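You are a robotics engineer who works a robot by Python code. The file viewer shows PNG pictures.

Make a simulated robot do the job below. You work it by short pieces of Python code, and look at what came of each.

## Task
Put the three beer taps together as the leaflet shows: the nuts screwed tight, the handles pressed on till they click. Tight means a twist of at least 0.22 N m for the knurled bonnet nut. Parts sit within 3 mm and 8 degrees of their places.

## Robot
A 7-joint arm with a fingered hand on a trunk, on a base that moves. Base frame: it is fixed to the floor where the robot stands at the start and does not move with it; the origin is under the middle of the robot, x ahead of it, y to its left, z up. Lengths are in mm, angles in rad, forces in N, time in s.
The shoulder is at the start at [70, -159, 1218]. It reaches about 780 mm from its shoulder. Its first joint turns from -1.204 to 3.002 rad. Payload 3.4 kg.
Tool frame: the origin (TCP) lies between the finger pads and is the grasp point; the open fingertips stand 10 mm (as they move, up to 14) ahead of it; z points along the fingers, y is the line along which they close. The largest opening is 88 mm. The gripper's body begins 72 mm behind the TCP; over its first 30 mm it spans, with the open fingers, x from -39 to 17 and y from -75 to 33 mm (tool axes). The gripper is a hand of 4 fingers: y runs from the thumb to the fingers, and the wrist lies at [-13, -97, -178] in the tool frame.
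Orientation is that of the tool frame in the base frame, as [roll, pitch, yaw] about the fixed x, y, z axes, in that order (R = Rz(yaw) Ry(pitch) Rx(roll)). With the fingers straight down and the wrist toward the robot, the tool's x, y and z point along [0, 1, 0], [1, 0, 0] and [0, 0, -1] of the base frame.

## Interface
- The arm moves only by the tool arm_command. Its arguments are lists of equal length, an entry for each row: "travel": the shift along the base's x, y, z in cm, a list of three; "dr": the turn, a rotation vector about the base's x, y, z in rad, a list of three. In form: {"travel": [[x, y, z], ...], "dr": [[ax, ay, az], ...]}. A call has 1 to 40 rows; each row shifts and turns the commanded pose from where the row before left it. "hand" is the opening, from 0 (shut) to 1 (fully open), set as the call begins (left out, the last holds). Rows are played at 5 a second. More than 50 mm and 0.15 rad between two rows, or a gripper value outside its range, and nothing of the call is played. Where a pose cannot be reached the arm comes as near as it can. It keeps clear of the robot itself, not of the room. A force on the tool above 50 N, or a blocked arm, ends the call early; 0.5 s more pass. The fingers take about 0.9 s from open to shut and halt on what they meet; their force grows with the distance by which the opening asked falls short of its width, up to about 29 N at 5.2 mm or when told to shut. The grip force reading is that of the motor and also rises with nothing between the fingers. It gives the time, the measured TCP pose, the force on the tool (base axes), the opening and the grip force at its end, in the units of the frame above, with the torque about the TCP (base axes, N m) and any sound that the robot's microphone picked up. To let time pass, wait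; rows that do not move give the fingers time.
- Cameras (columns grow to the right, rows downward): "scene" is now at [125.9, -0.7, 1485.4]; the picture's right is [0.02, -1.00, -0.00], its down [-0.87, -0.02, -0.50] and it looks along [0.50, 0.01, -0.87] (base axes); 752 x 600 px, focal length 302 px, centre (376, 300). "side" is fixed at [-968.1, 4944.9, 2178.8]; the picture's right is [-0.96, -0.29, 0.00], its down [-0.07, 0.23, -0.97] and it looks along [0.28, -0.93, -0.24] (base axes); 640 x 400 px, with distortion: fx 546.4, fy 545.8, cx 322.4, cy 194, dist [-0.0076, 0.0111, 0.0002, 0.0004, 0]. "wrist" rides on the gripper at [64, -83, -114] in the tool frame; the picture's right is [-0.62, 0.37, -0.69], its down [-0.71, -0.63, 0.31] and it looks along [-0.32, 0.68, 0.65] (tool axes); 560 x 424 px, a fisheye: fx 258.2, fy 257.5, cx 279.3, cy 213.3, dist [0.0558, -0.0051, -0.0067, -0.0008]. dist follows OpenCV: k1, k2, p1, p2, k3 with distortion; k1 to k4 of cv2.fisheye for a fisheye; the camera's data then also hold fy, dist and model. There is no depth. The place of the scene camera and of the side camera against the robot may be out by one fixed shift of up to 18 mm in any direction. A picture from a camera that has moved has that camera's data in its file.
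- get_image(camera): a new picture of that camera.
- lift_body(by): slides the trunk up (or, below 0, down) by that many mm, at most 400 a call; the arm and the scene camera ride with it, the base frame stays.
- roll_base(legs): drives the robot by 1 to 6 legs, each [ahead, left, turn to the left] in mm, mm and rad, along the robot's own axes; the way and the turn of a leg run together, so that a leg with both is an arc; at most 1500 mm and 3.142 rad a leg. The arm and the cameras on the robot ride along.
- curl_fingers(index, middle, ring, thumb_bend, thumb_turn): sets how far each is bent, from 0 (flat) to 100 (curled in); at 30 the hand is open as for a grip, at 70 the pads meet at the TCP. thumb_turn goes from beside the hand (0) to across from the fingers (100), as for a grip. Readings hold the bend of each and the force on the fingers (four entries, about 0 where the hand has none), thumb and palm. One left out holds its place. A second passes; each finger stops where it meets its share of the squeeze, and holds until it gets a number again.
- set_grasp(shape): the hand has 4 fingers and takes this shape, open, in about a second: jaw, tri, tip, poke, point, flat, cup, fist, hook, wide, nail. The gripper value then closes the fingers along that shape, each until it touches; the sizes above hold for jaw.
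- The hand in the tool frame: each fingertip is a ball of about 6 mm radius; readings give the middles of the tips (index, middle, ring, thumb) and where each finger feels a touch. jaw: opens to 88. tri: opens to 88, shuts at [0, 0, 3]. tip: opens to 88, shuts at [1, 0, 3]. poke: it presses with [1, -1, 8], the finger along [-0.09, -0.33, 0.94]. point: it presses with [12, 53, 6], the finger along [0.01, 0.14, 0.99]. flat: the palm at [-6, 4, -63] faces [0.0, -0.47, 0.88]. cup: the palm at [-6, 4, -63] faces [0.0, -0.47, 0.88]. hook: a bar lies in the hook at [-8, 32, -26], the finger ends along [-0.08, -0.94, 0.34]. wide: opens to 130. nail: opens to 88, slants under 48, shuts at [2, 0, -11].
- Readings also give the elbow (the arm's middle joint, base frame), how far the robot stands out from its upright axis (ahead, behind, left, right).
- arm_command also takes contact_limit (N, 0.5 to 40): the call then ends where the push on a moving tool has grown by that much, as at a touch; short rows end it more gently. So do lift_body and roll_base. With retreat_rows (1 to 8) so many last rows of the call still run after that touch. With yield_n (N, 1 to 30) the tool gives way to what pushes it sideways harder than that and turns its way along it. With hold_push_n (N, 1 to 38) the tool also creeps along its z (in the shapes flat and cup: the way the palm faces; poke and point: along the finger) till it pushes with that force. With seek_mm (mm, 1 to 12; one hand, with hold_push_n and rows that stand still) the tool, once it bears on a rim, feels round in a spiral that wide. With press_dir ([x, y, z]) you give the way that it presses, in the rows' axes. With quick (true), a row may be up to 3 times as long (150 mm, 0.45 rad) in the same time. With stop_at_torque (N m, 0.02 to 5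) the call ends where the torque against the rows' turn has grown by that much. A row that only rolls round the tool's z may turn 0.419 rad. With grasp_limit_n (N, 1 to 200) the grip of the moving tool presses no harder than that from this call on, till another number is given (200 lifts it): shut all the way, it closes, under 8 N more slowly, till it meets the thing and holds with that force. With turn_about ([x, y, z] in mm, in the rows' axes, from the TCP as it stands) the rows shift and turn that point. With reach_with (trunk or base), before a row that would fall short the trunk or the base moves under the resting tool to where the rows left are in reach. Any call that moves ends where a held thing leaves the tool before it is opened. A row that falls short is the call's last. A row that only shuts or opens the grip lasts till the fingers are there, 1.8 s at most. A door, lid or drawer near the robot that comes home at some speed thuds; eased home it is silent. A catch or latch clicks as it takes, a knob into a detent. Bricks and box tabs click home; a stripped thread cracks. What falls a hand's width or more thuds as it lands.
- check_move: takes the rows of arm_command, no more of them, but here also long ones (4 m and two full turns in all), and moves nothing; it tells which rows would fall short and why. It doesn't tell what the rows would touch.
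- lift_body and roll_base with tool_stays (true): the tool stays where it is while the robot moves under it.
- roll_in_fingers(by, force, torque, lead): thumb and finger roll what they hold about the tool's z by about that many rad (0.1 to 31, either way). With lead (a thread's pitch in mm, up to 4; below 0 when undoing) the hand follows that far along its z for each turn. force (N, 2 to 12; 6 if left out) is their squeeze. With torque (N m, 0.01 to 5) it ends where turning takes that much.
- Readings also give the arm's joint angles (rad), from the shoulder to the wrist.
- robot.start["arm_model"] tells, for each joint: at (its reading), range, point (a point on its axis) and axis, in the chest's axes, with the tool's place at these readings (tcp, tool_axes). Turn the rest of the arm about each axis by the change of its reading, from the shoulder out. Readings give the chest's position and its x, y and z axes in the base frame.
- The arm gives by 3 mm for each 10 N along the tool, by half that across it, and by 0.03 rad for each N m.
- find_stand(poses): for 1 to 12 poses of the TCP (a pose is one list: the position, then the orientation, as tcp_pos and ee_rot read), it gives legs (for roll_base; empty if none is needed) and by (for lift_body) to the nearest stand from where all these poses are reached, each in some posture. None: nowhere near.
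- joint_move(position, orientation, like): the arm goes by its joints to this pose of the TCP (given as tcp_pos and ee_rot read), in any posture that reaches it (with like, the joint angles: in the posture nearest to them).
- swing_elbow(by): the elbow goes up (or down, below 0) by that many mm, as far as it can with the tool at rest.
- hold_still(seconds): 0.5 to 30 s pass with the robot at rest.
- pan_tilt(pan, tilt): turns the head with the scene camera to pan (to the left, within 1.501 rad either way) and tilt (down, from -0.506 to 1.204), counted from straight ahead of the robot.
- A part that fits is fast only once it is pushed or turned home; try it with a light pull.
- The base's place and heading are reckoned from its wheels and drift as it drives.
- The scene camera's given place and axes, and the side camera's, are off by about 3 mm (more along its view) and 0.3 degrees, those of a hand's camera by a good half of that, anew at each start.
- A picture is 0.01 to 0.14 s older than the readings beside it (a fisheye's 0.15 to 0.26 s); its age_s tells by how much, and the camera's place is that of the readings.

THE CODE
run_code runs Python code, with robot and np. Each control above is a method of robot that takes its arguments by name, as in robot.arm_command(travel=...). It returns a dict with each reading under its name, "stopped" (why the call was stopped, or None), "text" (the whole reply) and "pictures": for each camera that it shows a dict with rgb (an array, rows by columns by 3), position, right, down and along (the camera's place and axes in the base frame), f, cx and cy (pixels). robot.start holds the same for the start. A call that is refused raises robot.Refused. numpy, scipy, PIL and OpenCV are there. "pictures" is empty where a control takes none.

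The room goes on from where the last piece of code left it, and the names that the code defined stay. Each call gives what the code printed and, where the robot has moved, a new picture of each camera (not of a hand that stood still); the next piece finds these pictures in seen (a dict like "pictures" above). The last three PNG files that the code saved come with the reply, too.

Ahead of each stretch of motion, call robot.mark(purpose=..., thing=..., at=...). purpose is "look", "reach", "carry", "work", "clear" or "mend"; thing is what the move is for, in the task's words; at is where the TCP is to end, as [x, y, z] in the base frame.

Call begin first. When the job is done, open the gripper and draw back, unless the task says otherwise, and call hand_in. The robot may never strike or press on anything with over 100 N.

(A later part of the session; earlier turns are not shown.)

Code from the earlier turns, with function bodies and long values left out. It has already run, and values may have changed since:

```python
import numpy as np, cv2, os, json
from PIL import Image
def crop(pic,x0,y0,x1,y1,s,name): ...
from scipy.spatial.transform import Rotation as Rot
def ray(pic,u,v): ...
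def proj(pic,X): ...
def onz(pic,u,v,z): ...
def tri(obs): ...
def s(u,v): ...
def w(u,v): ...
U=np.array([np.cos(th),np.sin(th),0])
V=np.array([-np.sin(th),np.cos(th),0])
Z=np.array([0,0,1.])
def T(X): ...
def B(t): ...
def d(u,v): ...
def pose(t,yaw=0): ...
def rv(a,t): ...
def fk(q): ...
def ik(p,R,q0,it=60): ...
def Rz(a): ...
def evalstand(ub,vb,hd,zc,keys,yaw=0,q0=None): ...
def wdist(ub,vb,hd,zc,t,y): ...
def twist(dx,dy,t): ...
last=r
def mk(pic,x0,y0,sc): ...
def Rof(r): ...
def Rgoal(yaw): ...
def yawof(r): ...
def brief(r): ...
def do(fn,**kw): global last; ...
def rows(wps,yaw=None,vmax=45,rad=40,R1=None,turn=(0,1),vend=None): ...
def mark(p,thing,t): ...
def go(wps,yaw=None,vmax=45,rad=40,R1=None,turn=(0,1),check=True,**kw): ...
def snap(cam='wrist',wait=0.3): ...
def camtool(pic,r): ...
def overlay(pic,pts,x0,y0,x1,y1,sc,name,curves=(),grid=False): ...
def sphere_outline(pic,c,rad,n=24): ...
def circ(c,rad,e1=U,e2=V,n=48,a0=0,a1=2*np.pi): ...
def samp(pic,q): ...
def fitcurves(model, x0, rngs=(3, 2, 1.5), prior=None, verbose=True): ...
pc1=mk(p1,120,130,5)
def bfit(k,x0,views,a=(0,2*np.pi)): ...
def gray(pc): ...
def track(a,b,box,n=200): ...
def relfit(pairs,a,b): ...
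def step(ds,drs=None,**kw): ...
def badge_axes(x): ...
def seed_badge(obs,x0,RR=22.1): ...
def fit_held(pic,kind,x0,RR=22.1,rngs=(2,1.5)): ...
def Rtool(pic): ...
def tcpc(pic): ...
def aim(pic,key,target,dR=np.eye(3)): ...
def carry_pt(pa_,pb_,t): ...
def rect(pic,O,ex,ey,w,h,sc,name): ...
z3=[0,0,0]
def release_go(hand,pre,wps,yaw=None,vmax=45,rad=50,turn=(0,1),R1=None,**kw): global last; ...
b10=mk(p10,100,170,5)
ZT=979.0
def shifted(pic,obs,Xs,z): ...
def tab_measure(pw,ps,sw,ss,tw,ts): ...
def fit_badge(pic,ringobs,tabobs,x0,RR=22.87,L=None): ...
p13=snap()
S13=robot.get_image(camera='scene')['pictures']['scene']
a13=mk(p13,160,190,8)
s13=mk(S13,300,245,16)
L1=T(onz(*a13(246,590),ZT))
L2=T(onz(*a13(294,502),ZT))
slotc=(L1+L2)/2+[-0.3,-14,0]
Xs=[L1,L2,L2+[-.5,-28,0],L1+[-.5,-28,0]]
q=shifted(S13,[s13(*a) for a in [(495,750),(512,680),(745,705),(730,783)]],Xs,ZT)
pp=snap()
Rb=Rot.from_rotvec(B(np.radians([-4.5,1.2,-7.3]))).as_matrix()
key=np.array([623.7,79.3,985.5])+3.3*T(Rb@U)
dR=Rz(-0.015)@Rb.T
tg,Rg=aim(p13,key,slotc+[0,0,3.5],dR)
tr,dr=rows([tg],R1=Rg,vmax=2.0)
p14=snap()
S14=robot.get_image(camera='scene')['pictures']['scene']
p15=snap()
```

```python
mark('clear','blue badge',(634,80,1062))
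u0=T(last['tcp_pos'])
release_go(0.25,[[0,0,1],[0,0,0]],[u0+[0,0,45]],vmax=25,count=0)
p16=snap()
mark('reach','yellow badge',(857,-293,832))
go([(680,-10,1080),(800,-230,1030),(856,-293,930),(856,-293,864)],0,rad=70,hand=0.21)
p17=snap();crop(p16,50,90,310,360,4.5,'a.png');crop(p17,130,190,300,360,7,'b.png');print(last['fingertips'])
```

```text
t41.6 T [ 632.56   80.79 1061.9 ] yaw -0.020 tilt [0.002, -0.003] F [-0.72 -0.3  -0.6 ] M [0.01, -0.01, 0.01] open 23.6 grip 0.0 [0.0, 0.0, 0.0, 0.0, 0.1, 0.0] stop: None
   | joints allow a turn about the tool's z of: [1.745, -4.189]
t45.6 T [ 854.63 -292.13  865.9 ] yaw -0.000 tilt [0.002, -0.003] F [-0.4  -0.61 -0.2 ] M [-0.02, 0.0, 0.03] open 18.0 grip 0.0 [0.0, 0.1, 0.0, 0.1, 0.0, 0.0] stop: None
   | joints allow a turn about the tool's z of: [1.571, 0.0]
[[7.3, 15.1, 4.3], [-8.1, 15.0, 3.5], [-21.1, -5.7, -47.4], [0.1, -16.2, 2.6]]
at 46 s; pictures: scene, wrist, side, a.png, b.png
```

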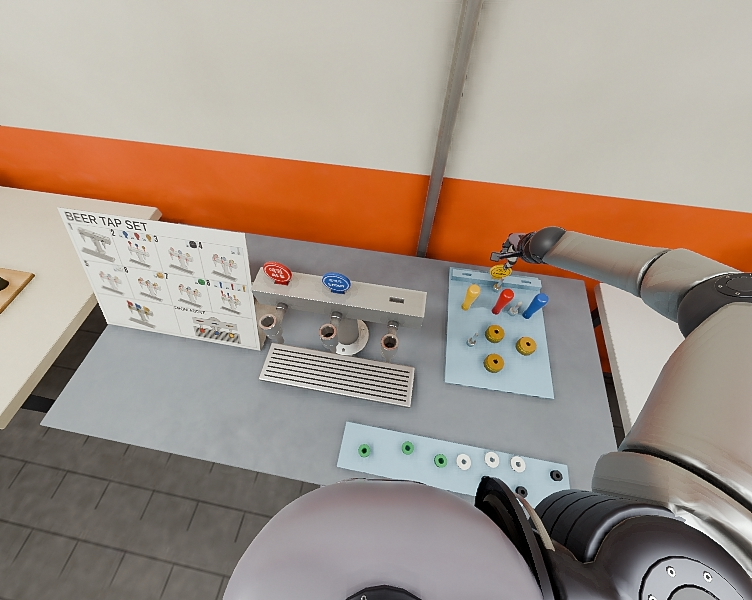

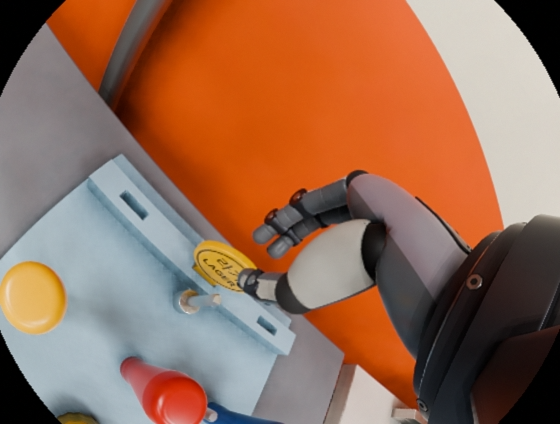

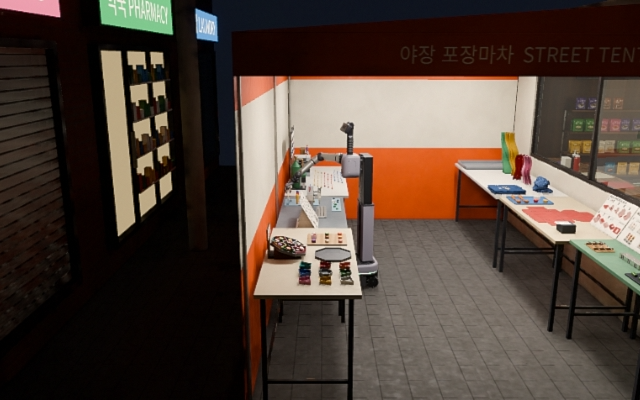

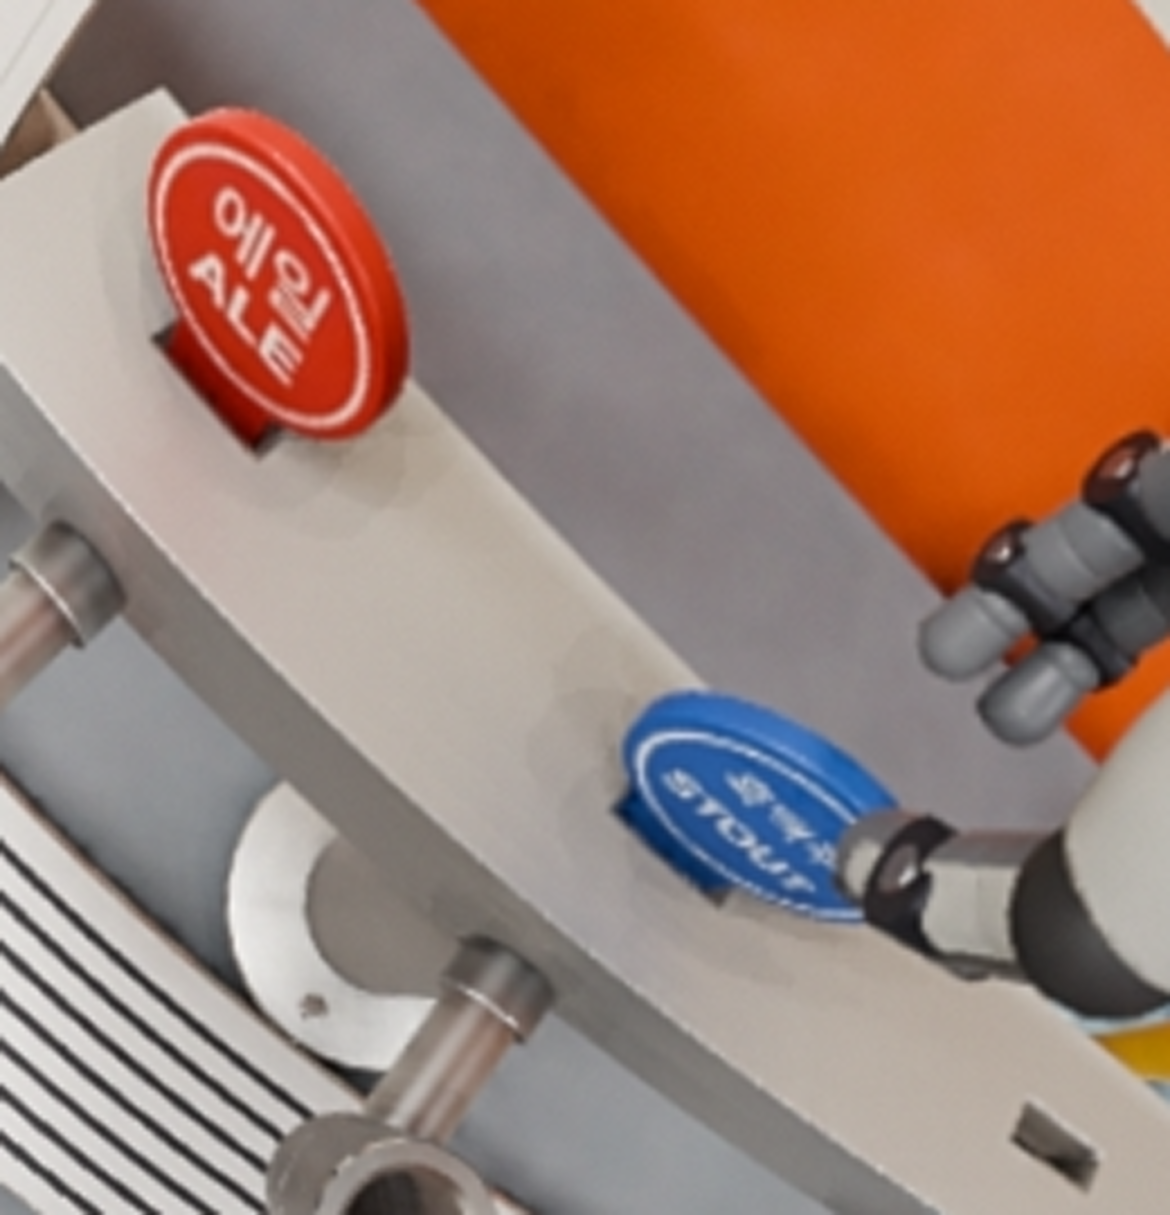

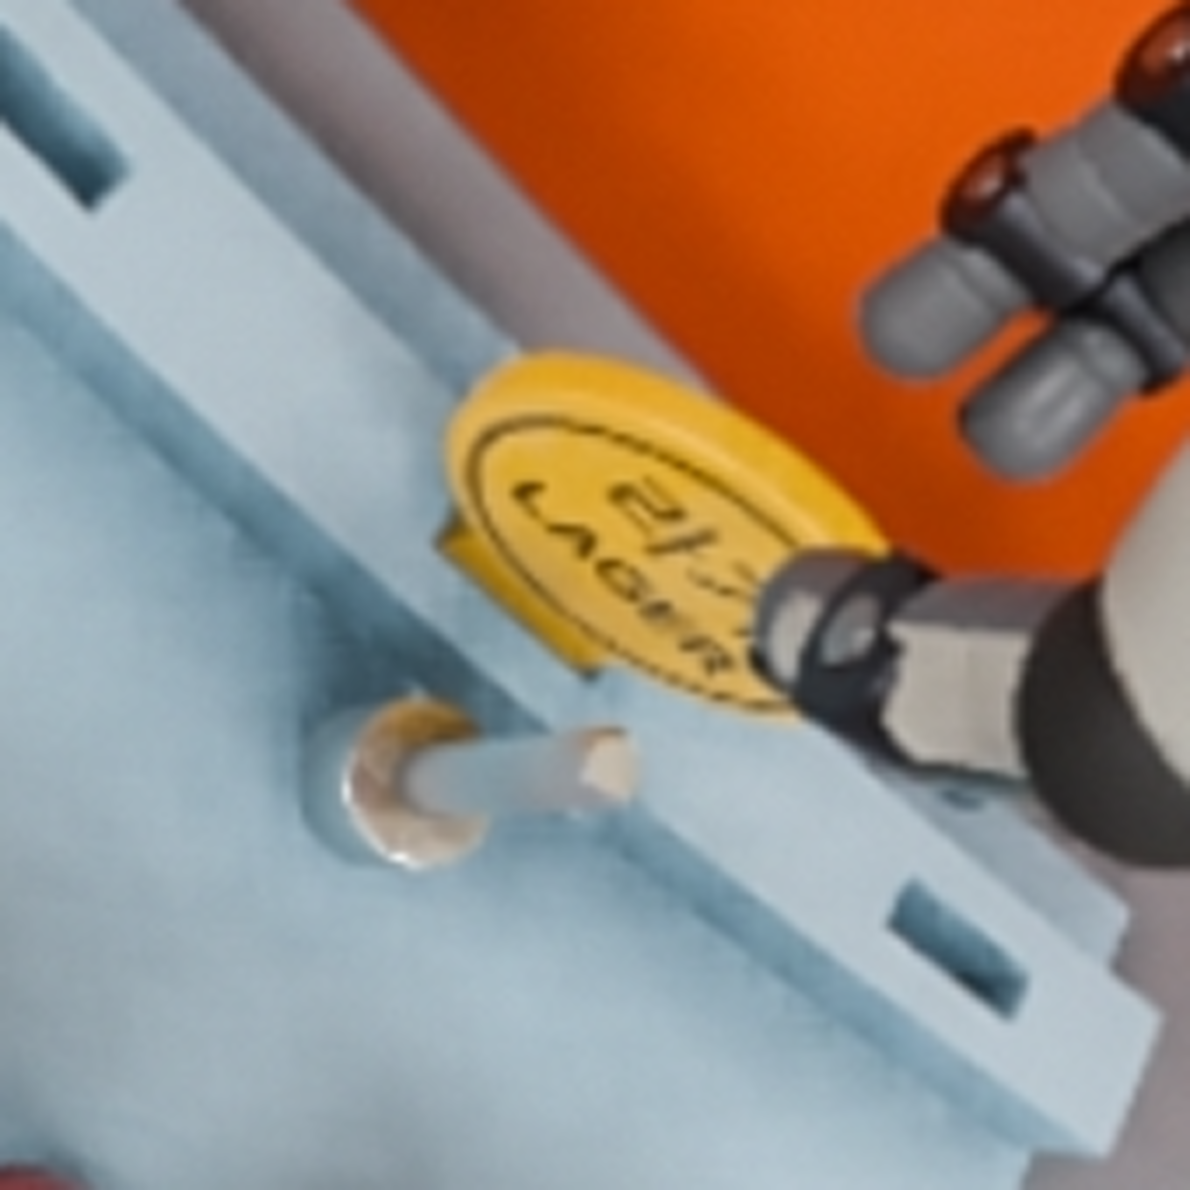

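```python
b17=mk(p17,130,190,7)
for k,u_,v_ in [('l3top',b10(908,902),b17(607,766)),('l3top',pc1(108,281),b17(607,766)),('slotY1',b10(755,741),b17(432,543)),('slotY2',b10(845,812),b17(589,683))]:
    X,e=tri([u_,v_]);print(k,T(X),e)
x0=seed_badge([b17(*q) for q in [(470,465),(500,430),(550,419),(650,447),(780,535),(500,540),(570,617),(660,680),(760,708)]],np.r_[855,-293,815,0,0],22.87);print(x0)
xy=fitcurves(lambda x:[(p17,circ(B(x[:3]),22.87,V,Z,a0=-.6*np.pi,a1=.6*np.pi),'dark')],x0[:3],rngs=(2,1.5,1))
print('rel',xy-tcpc(p17),tcpc(p17))
print('lever top if z= badge+5.5',T(onz(*b17(607,766),xy[2]+5.5))-tcpc(p17))
a16=mk(p16,50,90,4.5)
for k,obs,c0 in [('red',[(157,215),(175,160),(215,148),(280,190),(335,270),(365,360),(345,420),(300,420),(240,375),(180,295)],(630,196,1006)),('blue',[(637,765),(655,740),(690,735),(760,760),(830,810),(660,820),(715,865),(780,900),(850,915)],(628,80,1006))]:
    x0=seed_badge([a16(*q) for q in obs],np.r_[c0,0,0],22.87);print(k,x0[:3],x0[3:]*57.3)
print([T(onz(*a16(*q),ZT)) for q in [(148,341),(257,461),(611,810),(721,909)]])
```

```text
l3top [ 834.28 -299.2   817.03] [0.5, 0.5]
l3top [ 832.95 -296.85  822.93] [0.4, 0.4]
slotY1 [ 855.72 -280.54  780.73] [0.5, 0.5]
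slotY2 [ 856.02 -307.63  780.09] [0.5, 0.5]
[ 854.64 -292.15  818.      0.01   -0.03]
fit [ 853.08 -291.35  821.14] med px 0.07
rel [ -0.87  -0.27 -44.71] [ 853.95 -291.08  865.85]
lever top if z= badge+5.5 [-22.93  -3.94 -39.21]
red [ 629.74  194.51 1018.74] [ 1.38 -0.53]
blue [ 627.72   82.01 1012.48] [-0.22  0.06]
[array([628.45, 211.06, 979.  ]), array([628.5 , 182.23, 979.  ]), array([627.49,  94.63, 979.  ]), array([626.65,  66.05, 979.  ])]
at 46 s; pictures: none, as the robot has not moved
```

```python
u0=T(last['tcp_pos'])
go([u0+[2.3,-0.8,-14],u0+[2.3,-0.8,-32]],0,vmax=20)
step([[0,0,0]]*3,hand=0,grasp_limit_n=18);print(last['fingertips'])
p18=snap();crop(p18,160,190,310,340,8,'a.png')
```

```text
t46.5 T [ 857.24 -292.83  834.1 ] yaw 0.002 tilt [-0.0, 0.007] F [-0.47 -0.17 -0.2 ] M [0.0, -0.01, 0.0] open 18.0 grip 0.0 [0.0, 0.1, 0.0, 0.1, 0.0, 0.1] stop: None
   | joints allow a turn about the tool's z of: [1.396, 0.0]
t48.4 T [ 858.04 -293.28  832.3 ] yaw -0.002 tilt [0.001, 0.004] F [ 1.99 -1.34  0.  ] M [-0.01, -0.05, -0.12] open 0.1 grip 18.3 [12.8, 7.8, 0.1, 0.1, 19.0, 0.0] stop: None
   | mean force: [0.41, 0.08, 0.1]
   | touch: [[10.8, 0.1, 2.3], [-6.4, 0.4, 3.8], -, [1.7, -5.4, 1.5]]
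   | joints allow a turn about the tool's z of: [1.396, 0.0]
[[11.4, 3.6, 2.9], [-6.3, 4.1, 2.7], [-21.3, -5.9, -53.4], [1.0, -8.9, 2.0]]
at 48 s; pictures: scene, wrist, side, a.png
```

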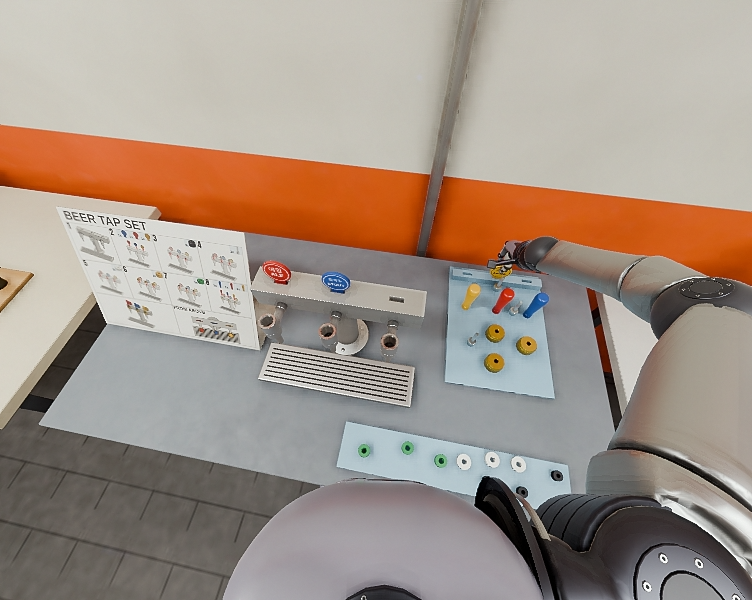

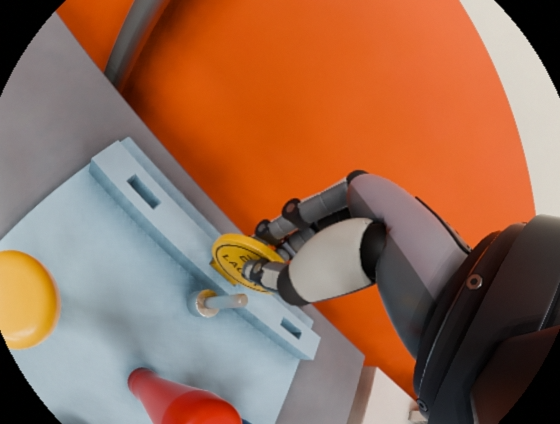

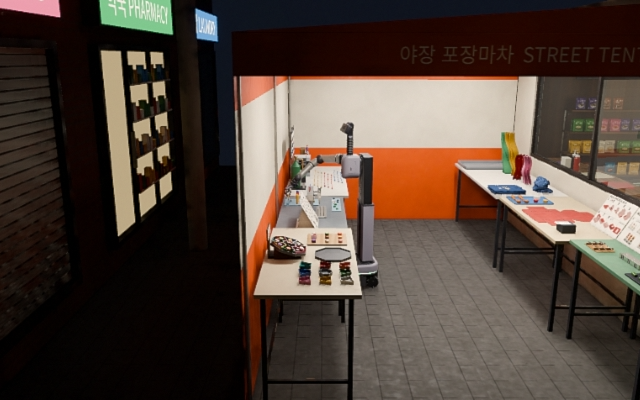

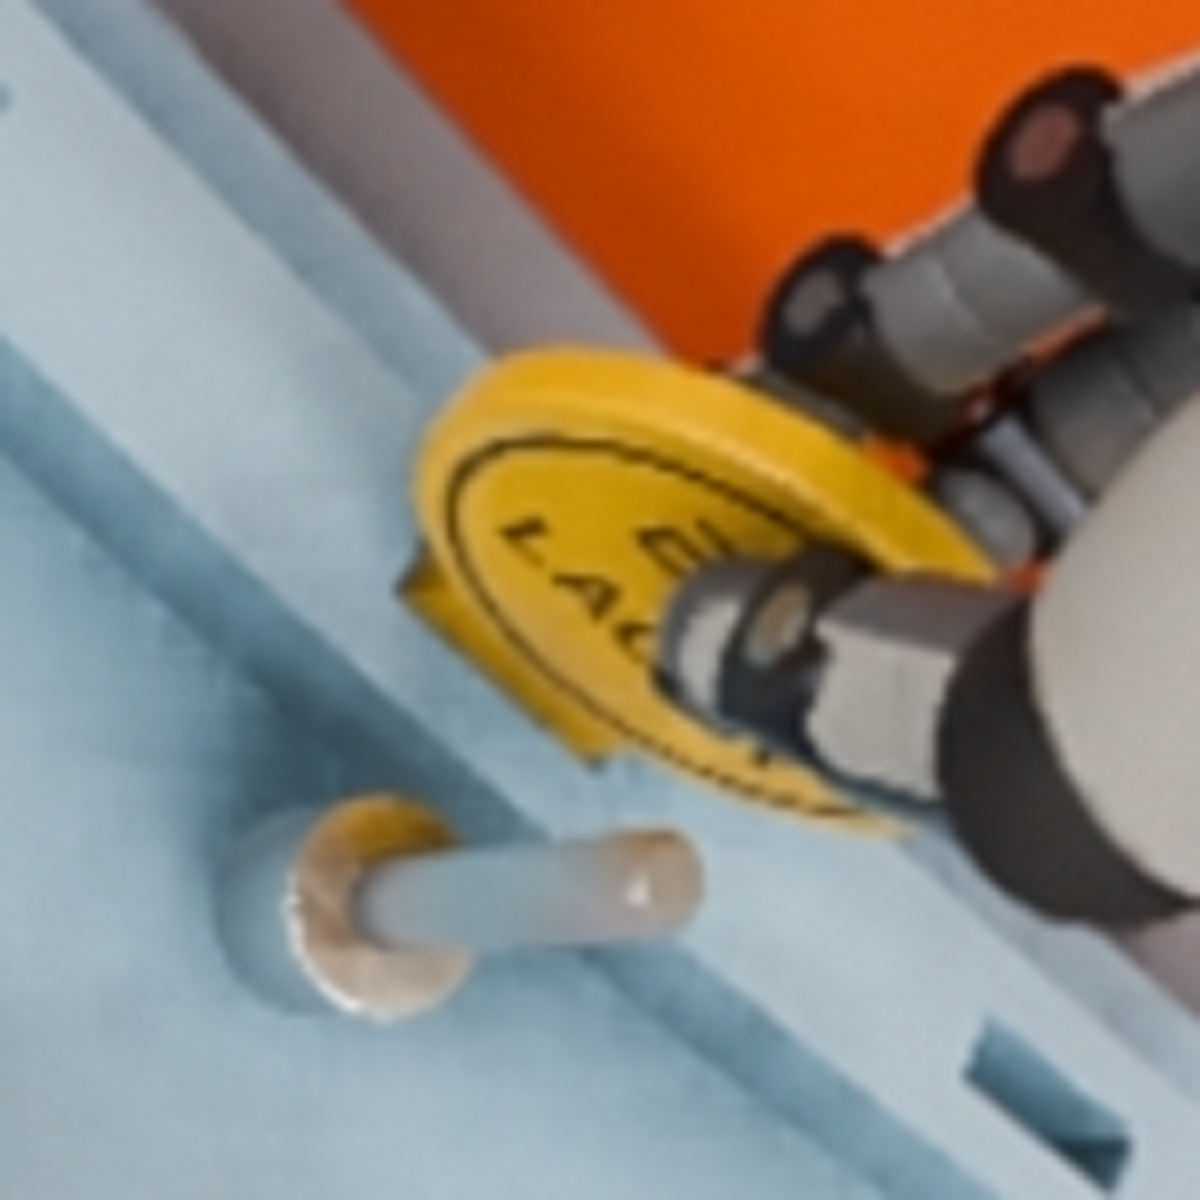

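```python
mark('carry','yellow badge',(633,-36,1024))
u0=T(last['tcp_pos'])
go([u0+[0,0,120],(770,-200,1075),(632,-36,1090),(632,-36,1052)],-0.02,rad=60,vmax=40,turn=(0.2,0.9))
print(last['fingertips'])
p19=snap();crop(p19,160,190,310,330,8,'a.png')
S19=robot.get_image(camera='scene')['pictures']['scene'];crop(S19,365,250,435,310,16,'b.png')
```

```text
t52.4 T [ 630.66  -36.59 1053.4 ] yaw -0.018 tilt [-0.006, 0.001] F [ 0.18  0.57 -1.  ] M [0.04, -0.03, 0.02] open 1.4 grip 18.8 [11.9, 7.2, 0.1, 0.1, 16.7, 0.0] stop: None
   | touch: [[0.2, 1.9, 2.6], [-5.7, 1.0, 1.6], -, [0.4, -5.6, 1.5]]
   | joints allow a turn about the tool's z of: [2.269, -4.363]
[[2.0, 4.7, 3.0], [-8.5, 4.3, 1.9], [-21.1, -3.5, -55.7], [0.1, -8.2, 1.9]]
at 52 s; pictures: scene, wrist, side, a.png, b.png
```

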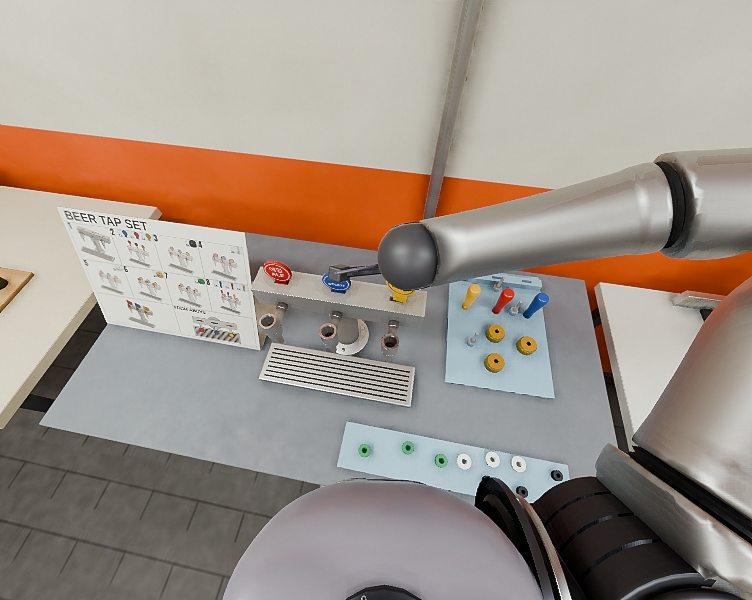

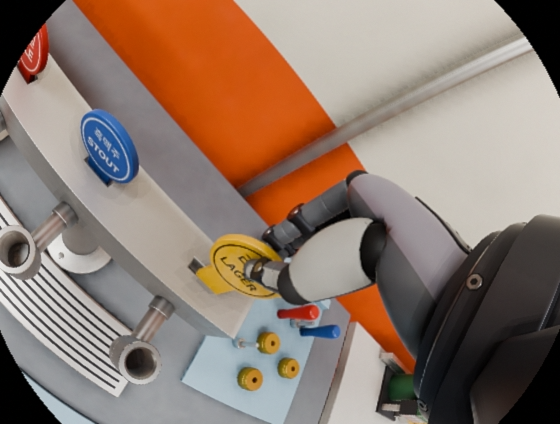

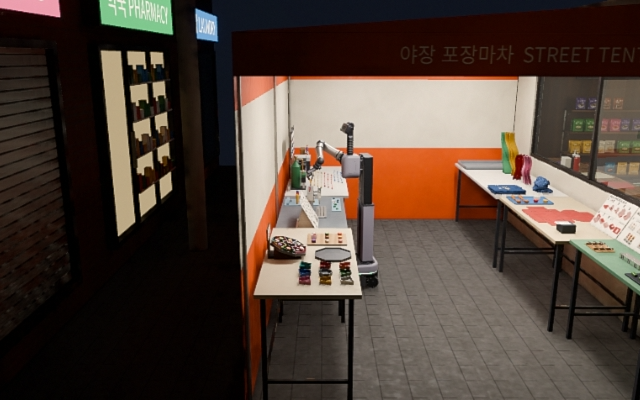

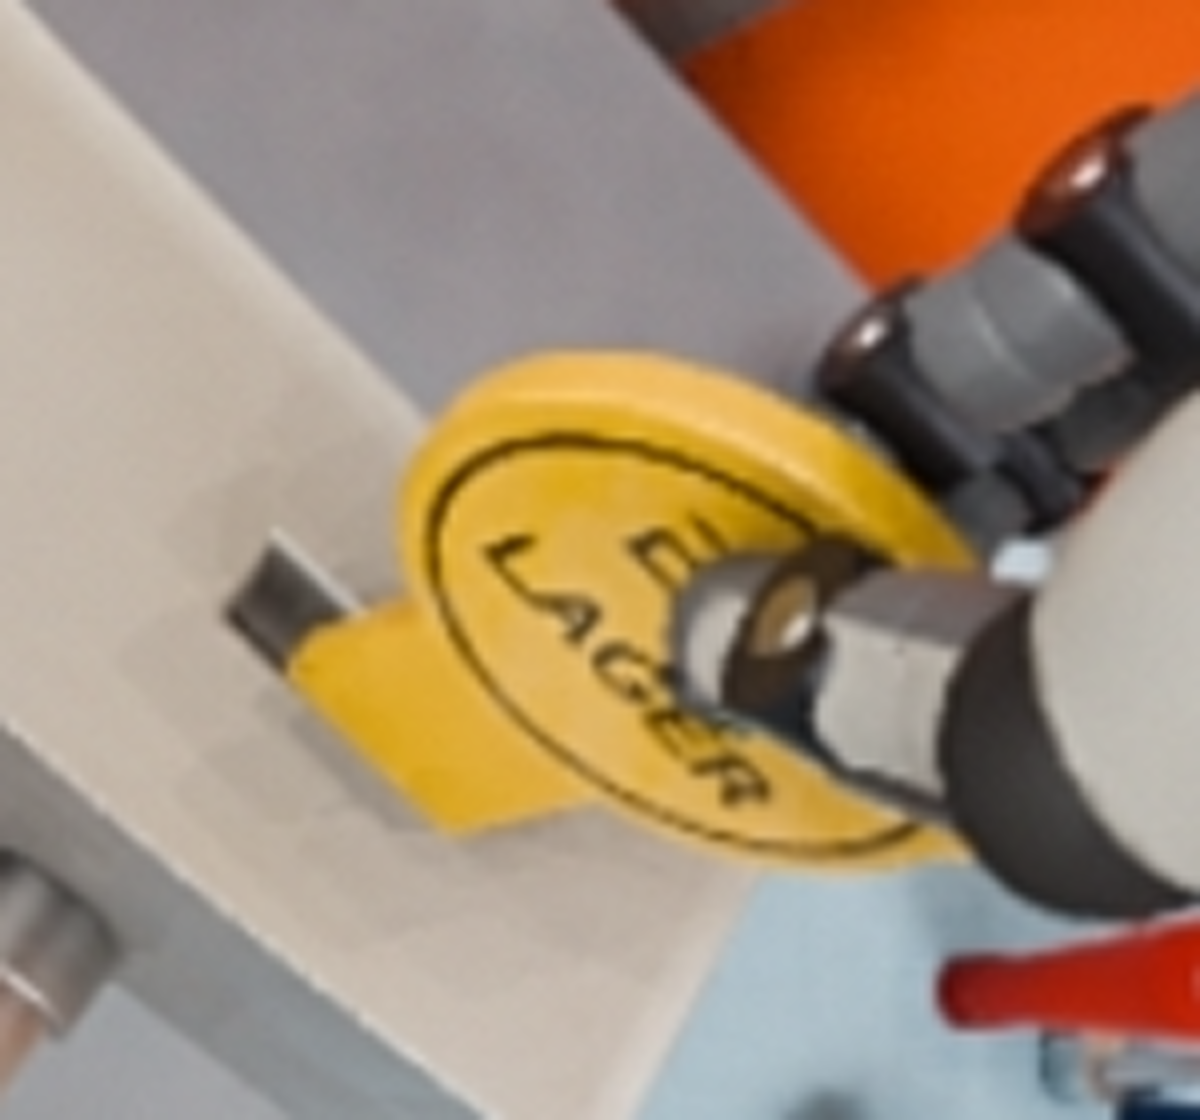

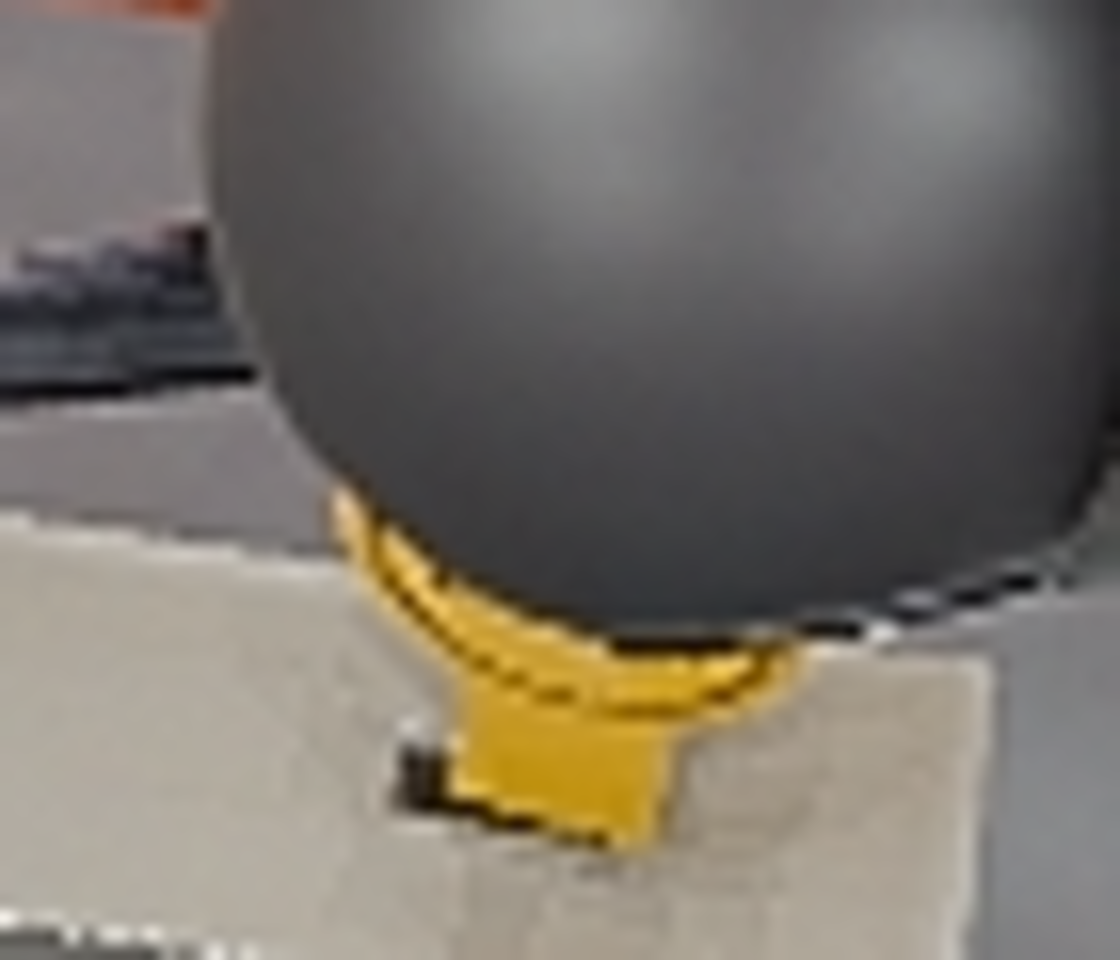

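```python
a19=mk(p19,160,190,8);s19=mk(S19,365,250,16)
L1=T(onz(*a19(219,613),ZT));L2=T(onz(*a19(277,533),ZT));print(L1,L2)
slotc=(L1+L2)/2+[-0.3,-14.2,0];print('slot centre',slotc)
q=shifted(S19,[s19(390,808),s19(402,735)],[L1,L2],ZT);tb=[]
for a,b in zip([a19(285,672),a19(453,842)],[s19(447,790),s19(655,855)]):
    X,e=tri([a,(q,b[1],b[2])]);print(T(X),e);tb.append(T(X))
xy_=fit_badge(p19,[a19(*q) for q in [(432,545),(470,468),(560,438),(690,463),(800,527),(465,645),(550,750),(680,830),(800,853),(900,837)]],[a19(285,672),a19(453,842)],tcpc(p19)+[-4,1,-15],L=46);print(tcpc(p19))
```

```text
[625.11 -19.29 979.  ] [635.81 -19.28 979.  ]
slot centre [630.16 -33.48 979.  ]
[621.85 -25.71 989.21] [1.0, 1.0]
[621.23 -51.45 983.44] [0.3, 0.3]
c rel [ -5.55  -1.25 -17.33] rot deg [ 0.35  5.44 -5.95] L,hw [46.2 11.9] tab [620.22 -37.25 988.68] res 0.48
[ 630.12  -36.5  1052.  ]
at 52 s; pictures: none, as the robot has not moved
```

```python
Rb=Rot.from_rotvec(B(np.radians([1,4.5,-4]))).as_matrix()
key=np.array([620.6,-37.6,988.0])+3.3*T(Rb@U)
dR=Rz(-0.015)@Rb.T
tg,Rg=aim(p19,key,slotc+[0,0,4],dR);print(tg)
tr,dr=rows([tg],R1=Rg,vmax=2.0)
do('arm_command',travel=tr,dr=dr);print(len(tr),last['fingertips'])
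p20=snap();crop(p20,160,190,310,330,8,'a.png')
S20=robot.get_image(camera='scene')['pictures']['scene'];crop(S20,365,250,435,310,16,'b.png')
```

```text
[ 631.78  -30.88 1048.91]
t54.2 T [ 633.43  -30.95 1048.7 ] yaw 0.034 tilt [0.075, -0.016] F [-0.87  0.58  0.2 ] M [0.01, 0.01, 0.01] open 0.6 grip 17.7 [7.9, 9.8, 0.0, 0.1, 17.8, 0.0] stop: None
   | touch: [[7.5, 0.3, 2.9], [-10.4, 3.3, 3.1], -, [-1.8, -3.6, 2.6]]
   | joints allow a turn about the tool's z of: [2.094, -1.047]
6 [[7.8, 2.9, 2.9], [-10.6, 7.6, 4.3], [-21.1, -3.5, -55.7], [-2.2, -7.9, 2.1]]
at 54 s; pictures: scene, wrist, side, a.png, b.png
```

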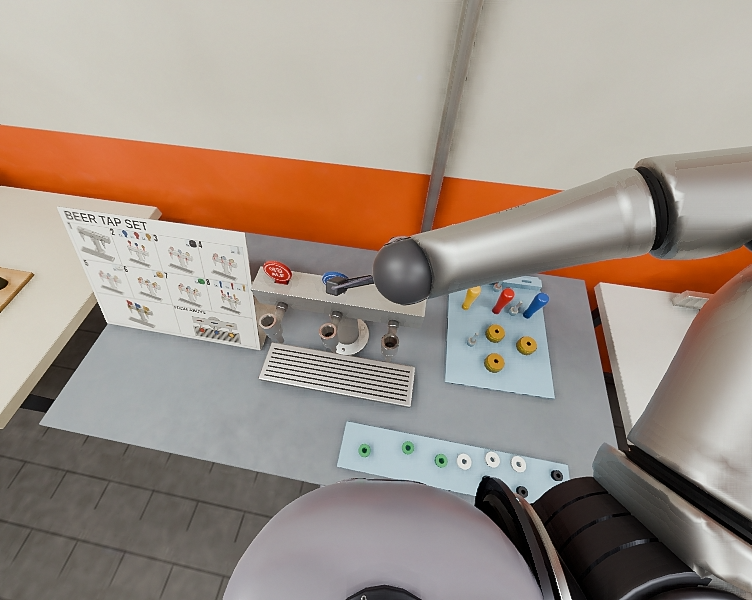

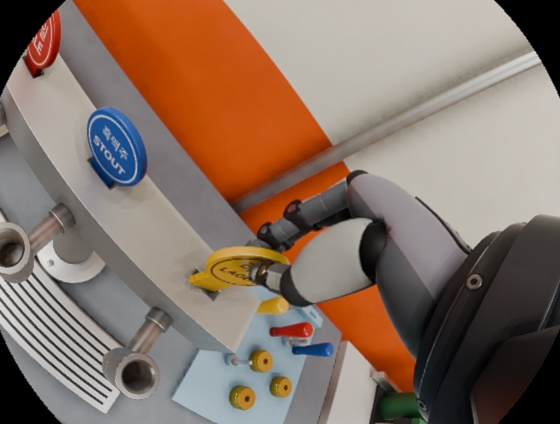

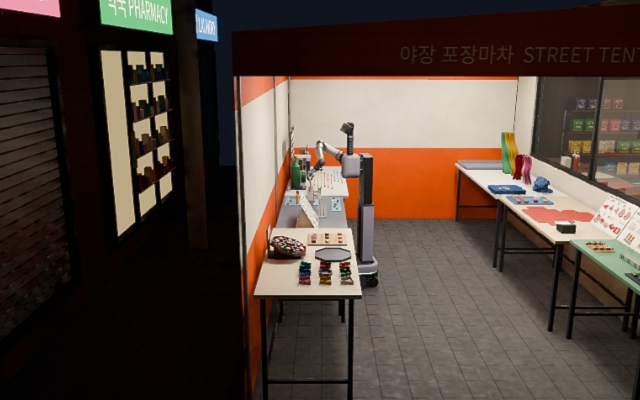

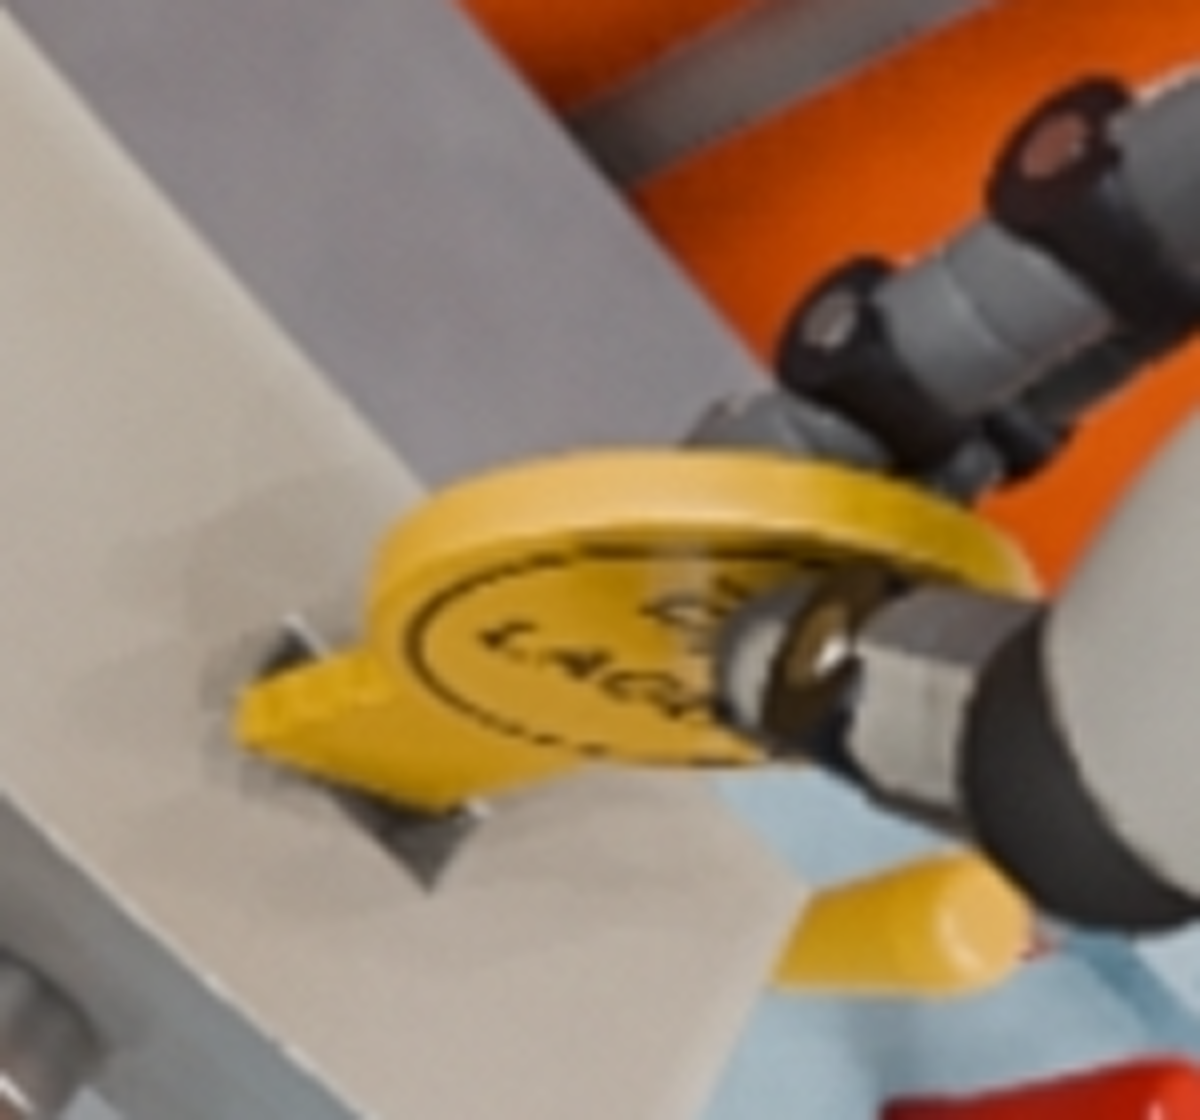

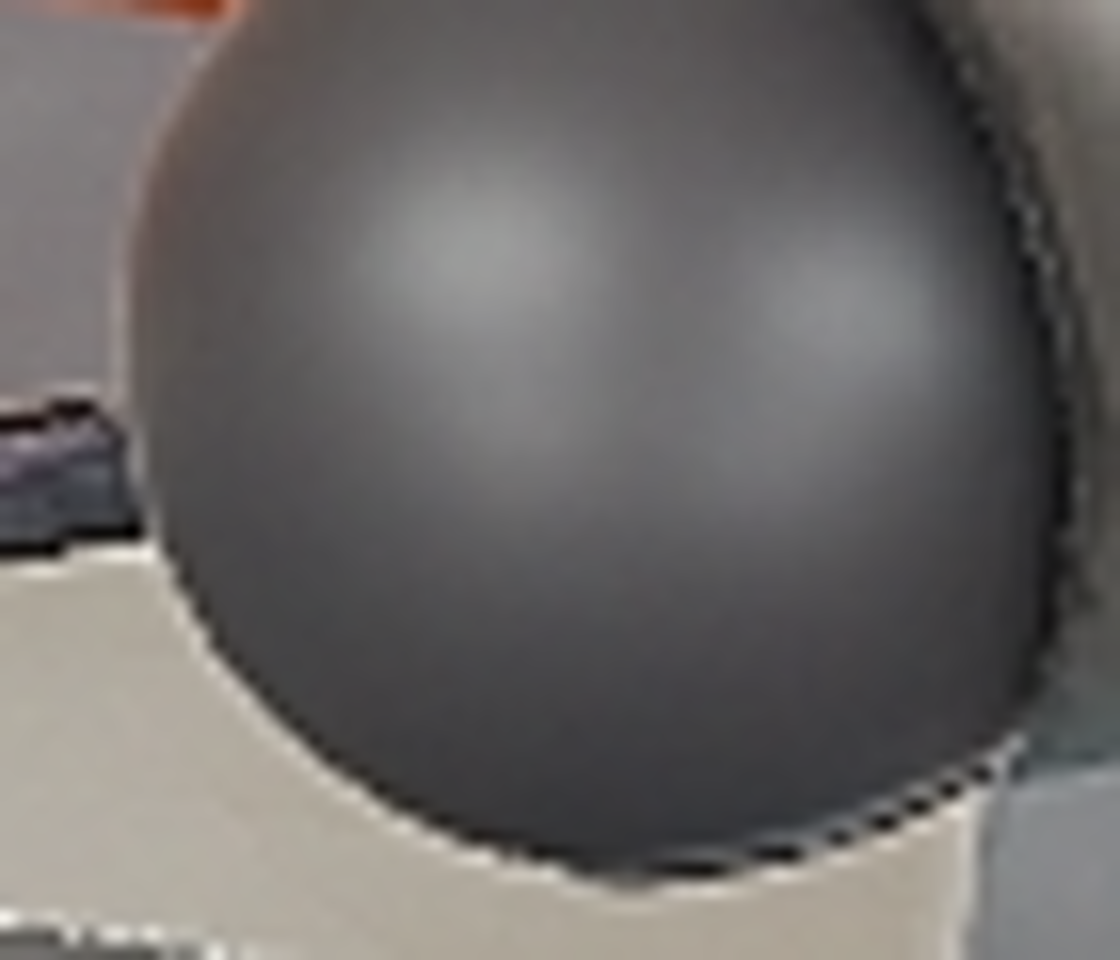

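```python
mark('mend','yellow badge',T(last['tcp_pos']))
step([[0,0,0]]*2,hand=0,grasp_limit_n=8);print(last['fingertips'])
ims=[]
for i in range(4):
    pp=snap(wait=0.2);ims.append(cv2.resize(pp['rgb'][190:330,160:310],None,fx=4,fy=4,interpolation=cv2.INTER_CUBIC))
Image.fromarray(np.vstack([np.hstack(ims[:2]),np.hstack(ims[2:])])).save('b.png')
p21=pp;crop(p21,160,190,310,330,8,'a.png')
```

```text
t55.3 T [ 633.3   -31.02 1049.3 ] yaw 0.034 tilt [0.075, -0.016] F [ 0.65  0.74 -0.4 ] M [0.01, 0.01, -0.03] open 1.7 grip 8.7 [4.4, 3.9, 0.1, 0.1, 8.4, 0.0] stop: None
   | mean force: [0.34, -0.15, 0.0]
   | touch: [[7.9, -0.2, 3.1], [-8.0, 1.5, 3.4], -, [0.0, -5.0, 2.4]]
   | joints allow a turn about the tool's z of: [2.094, -1.047]
[[7.4, 4.4, 3.3], [-7.2, 6.4, 3.3], [-21.1, -3.5, -55.7], [-1.8, -9.3, 1.4]]
at 55 s; pictures: scene, wrist, side, b.png, a.png
```

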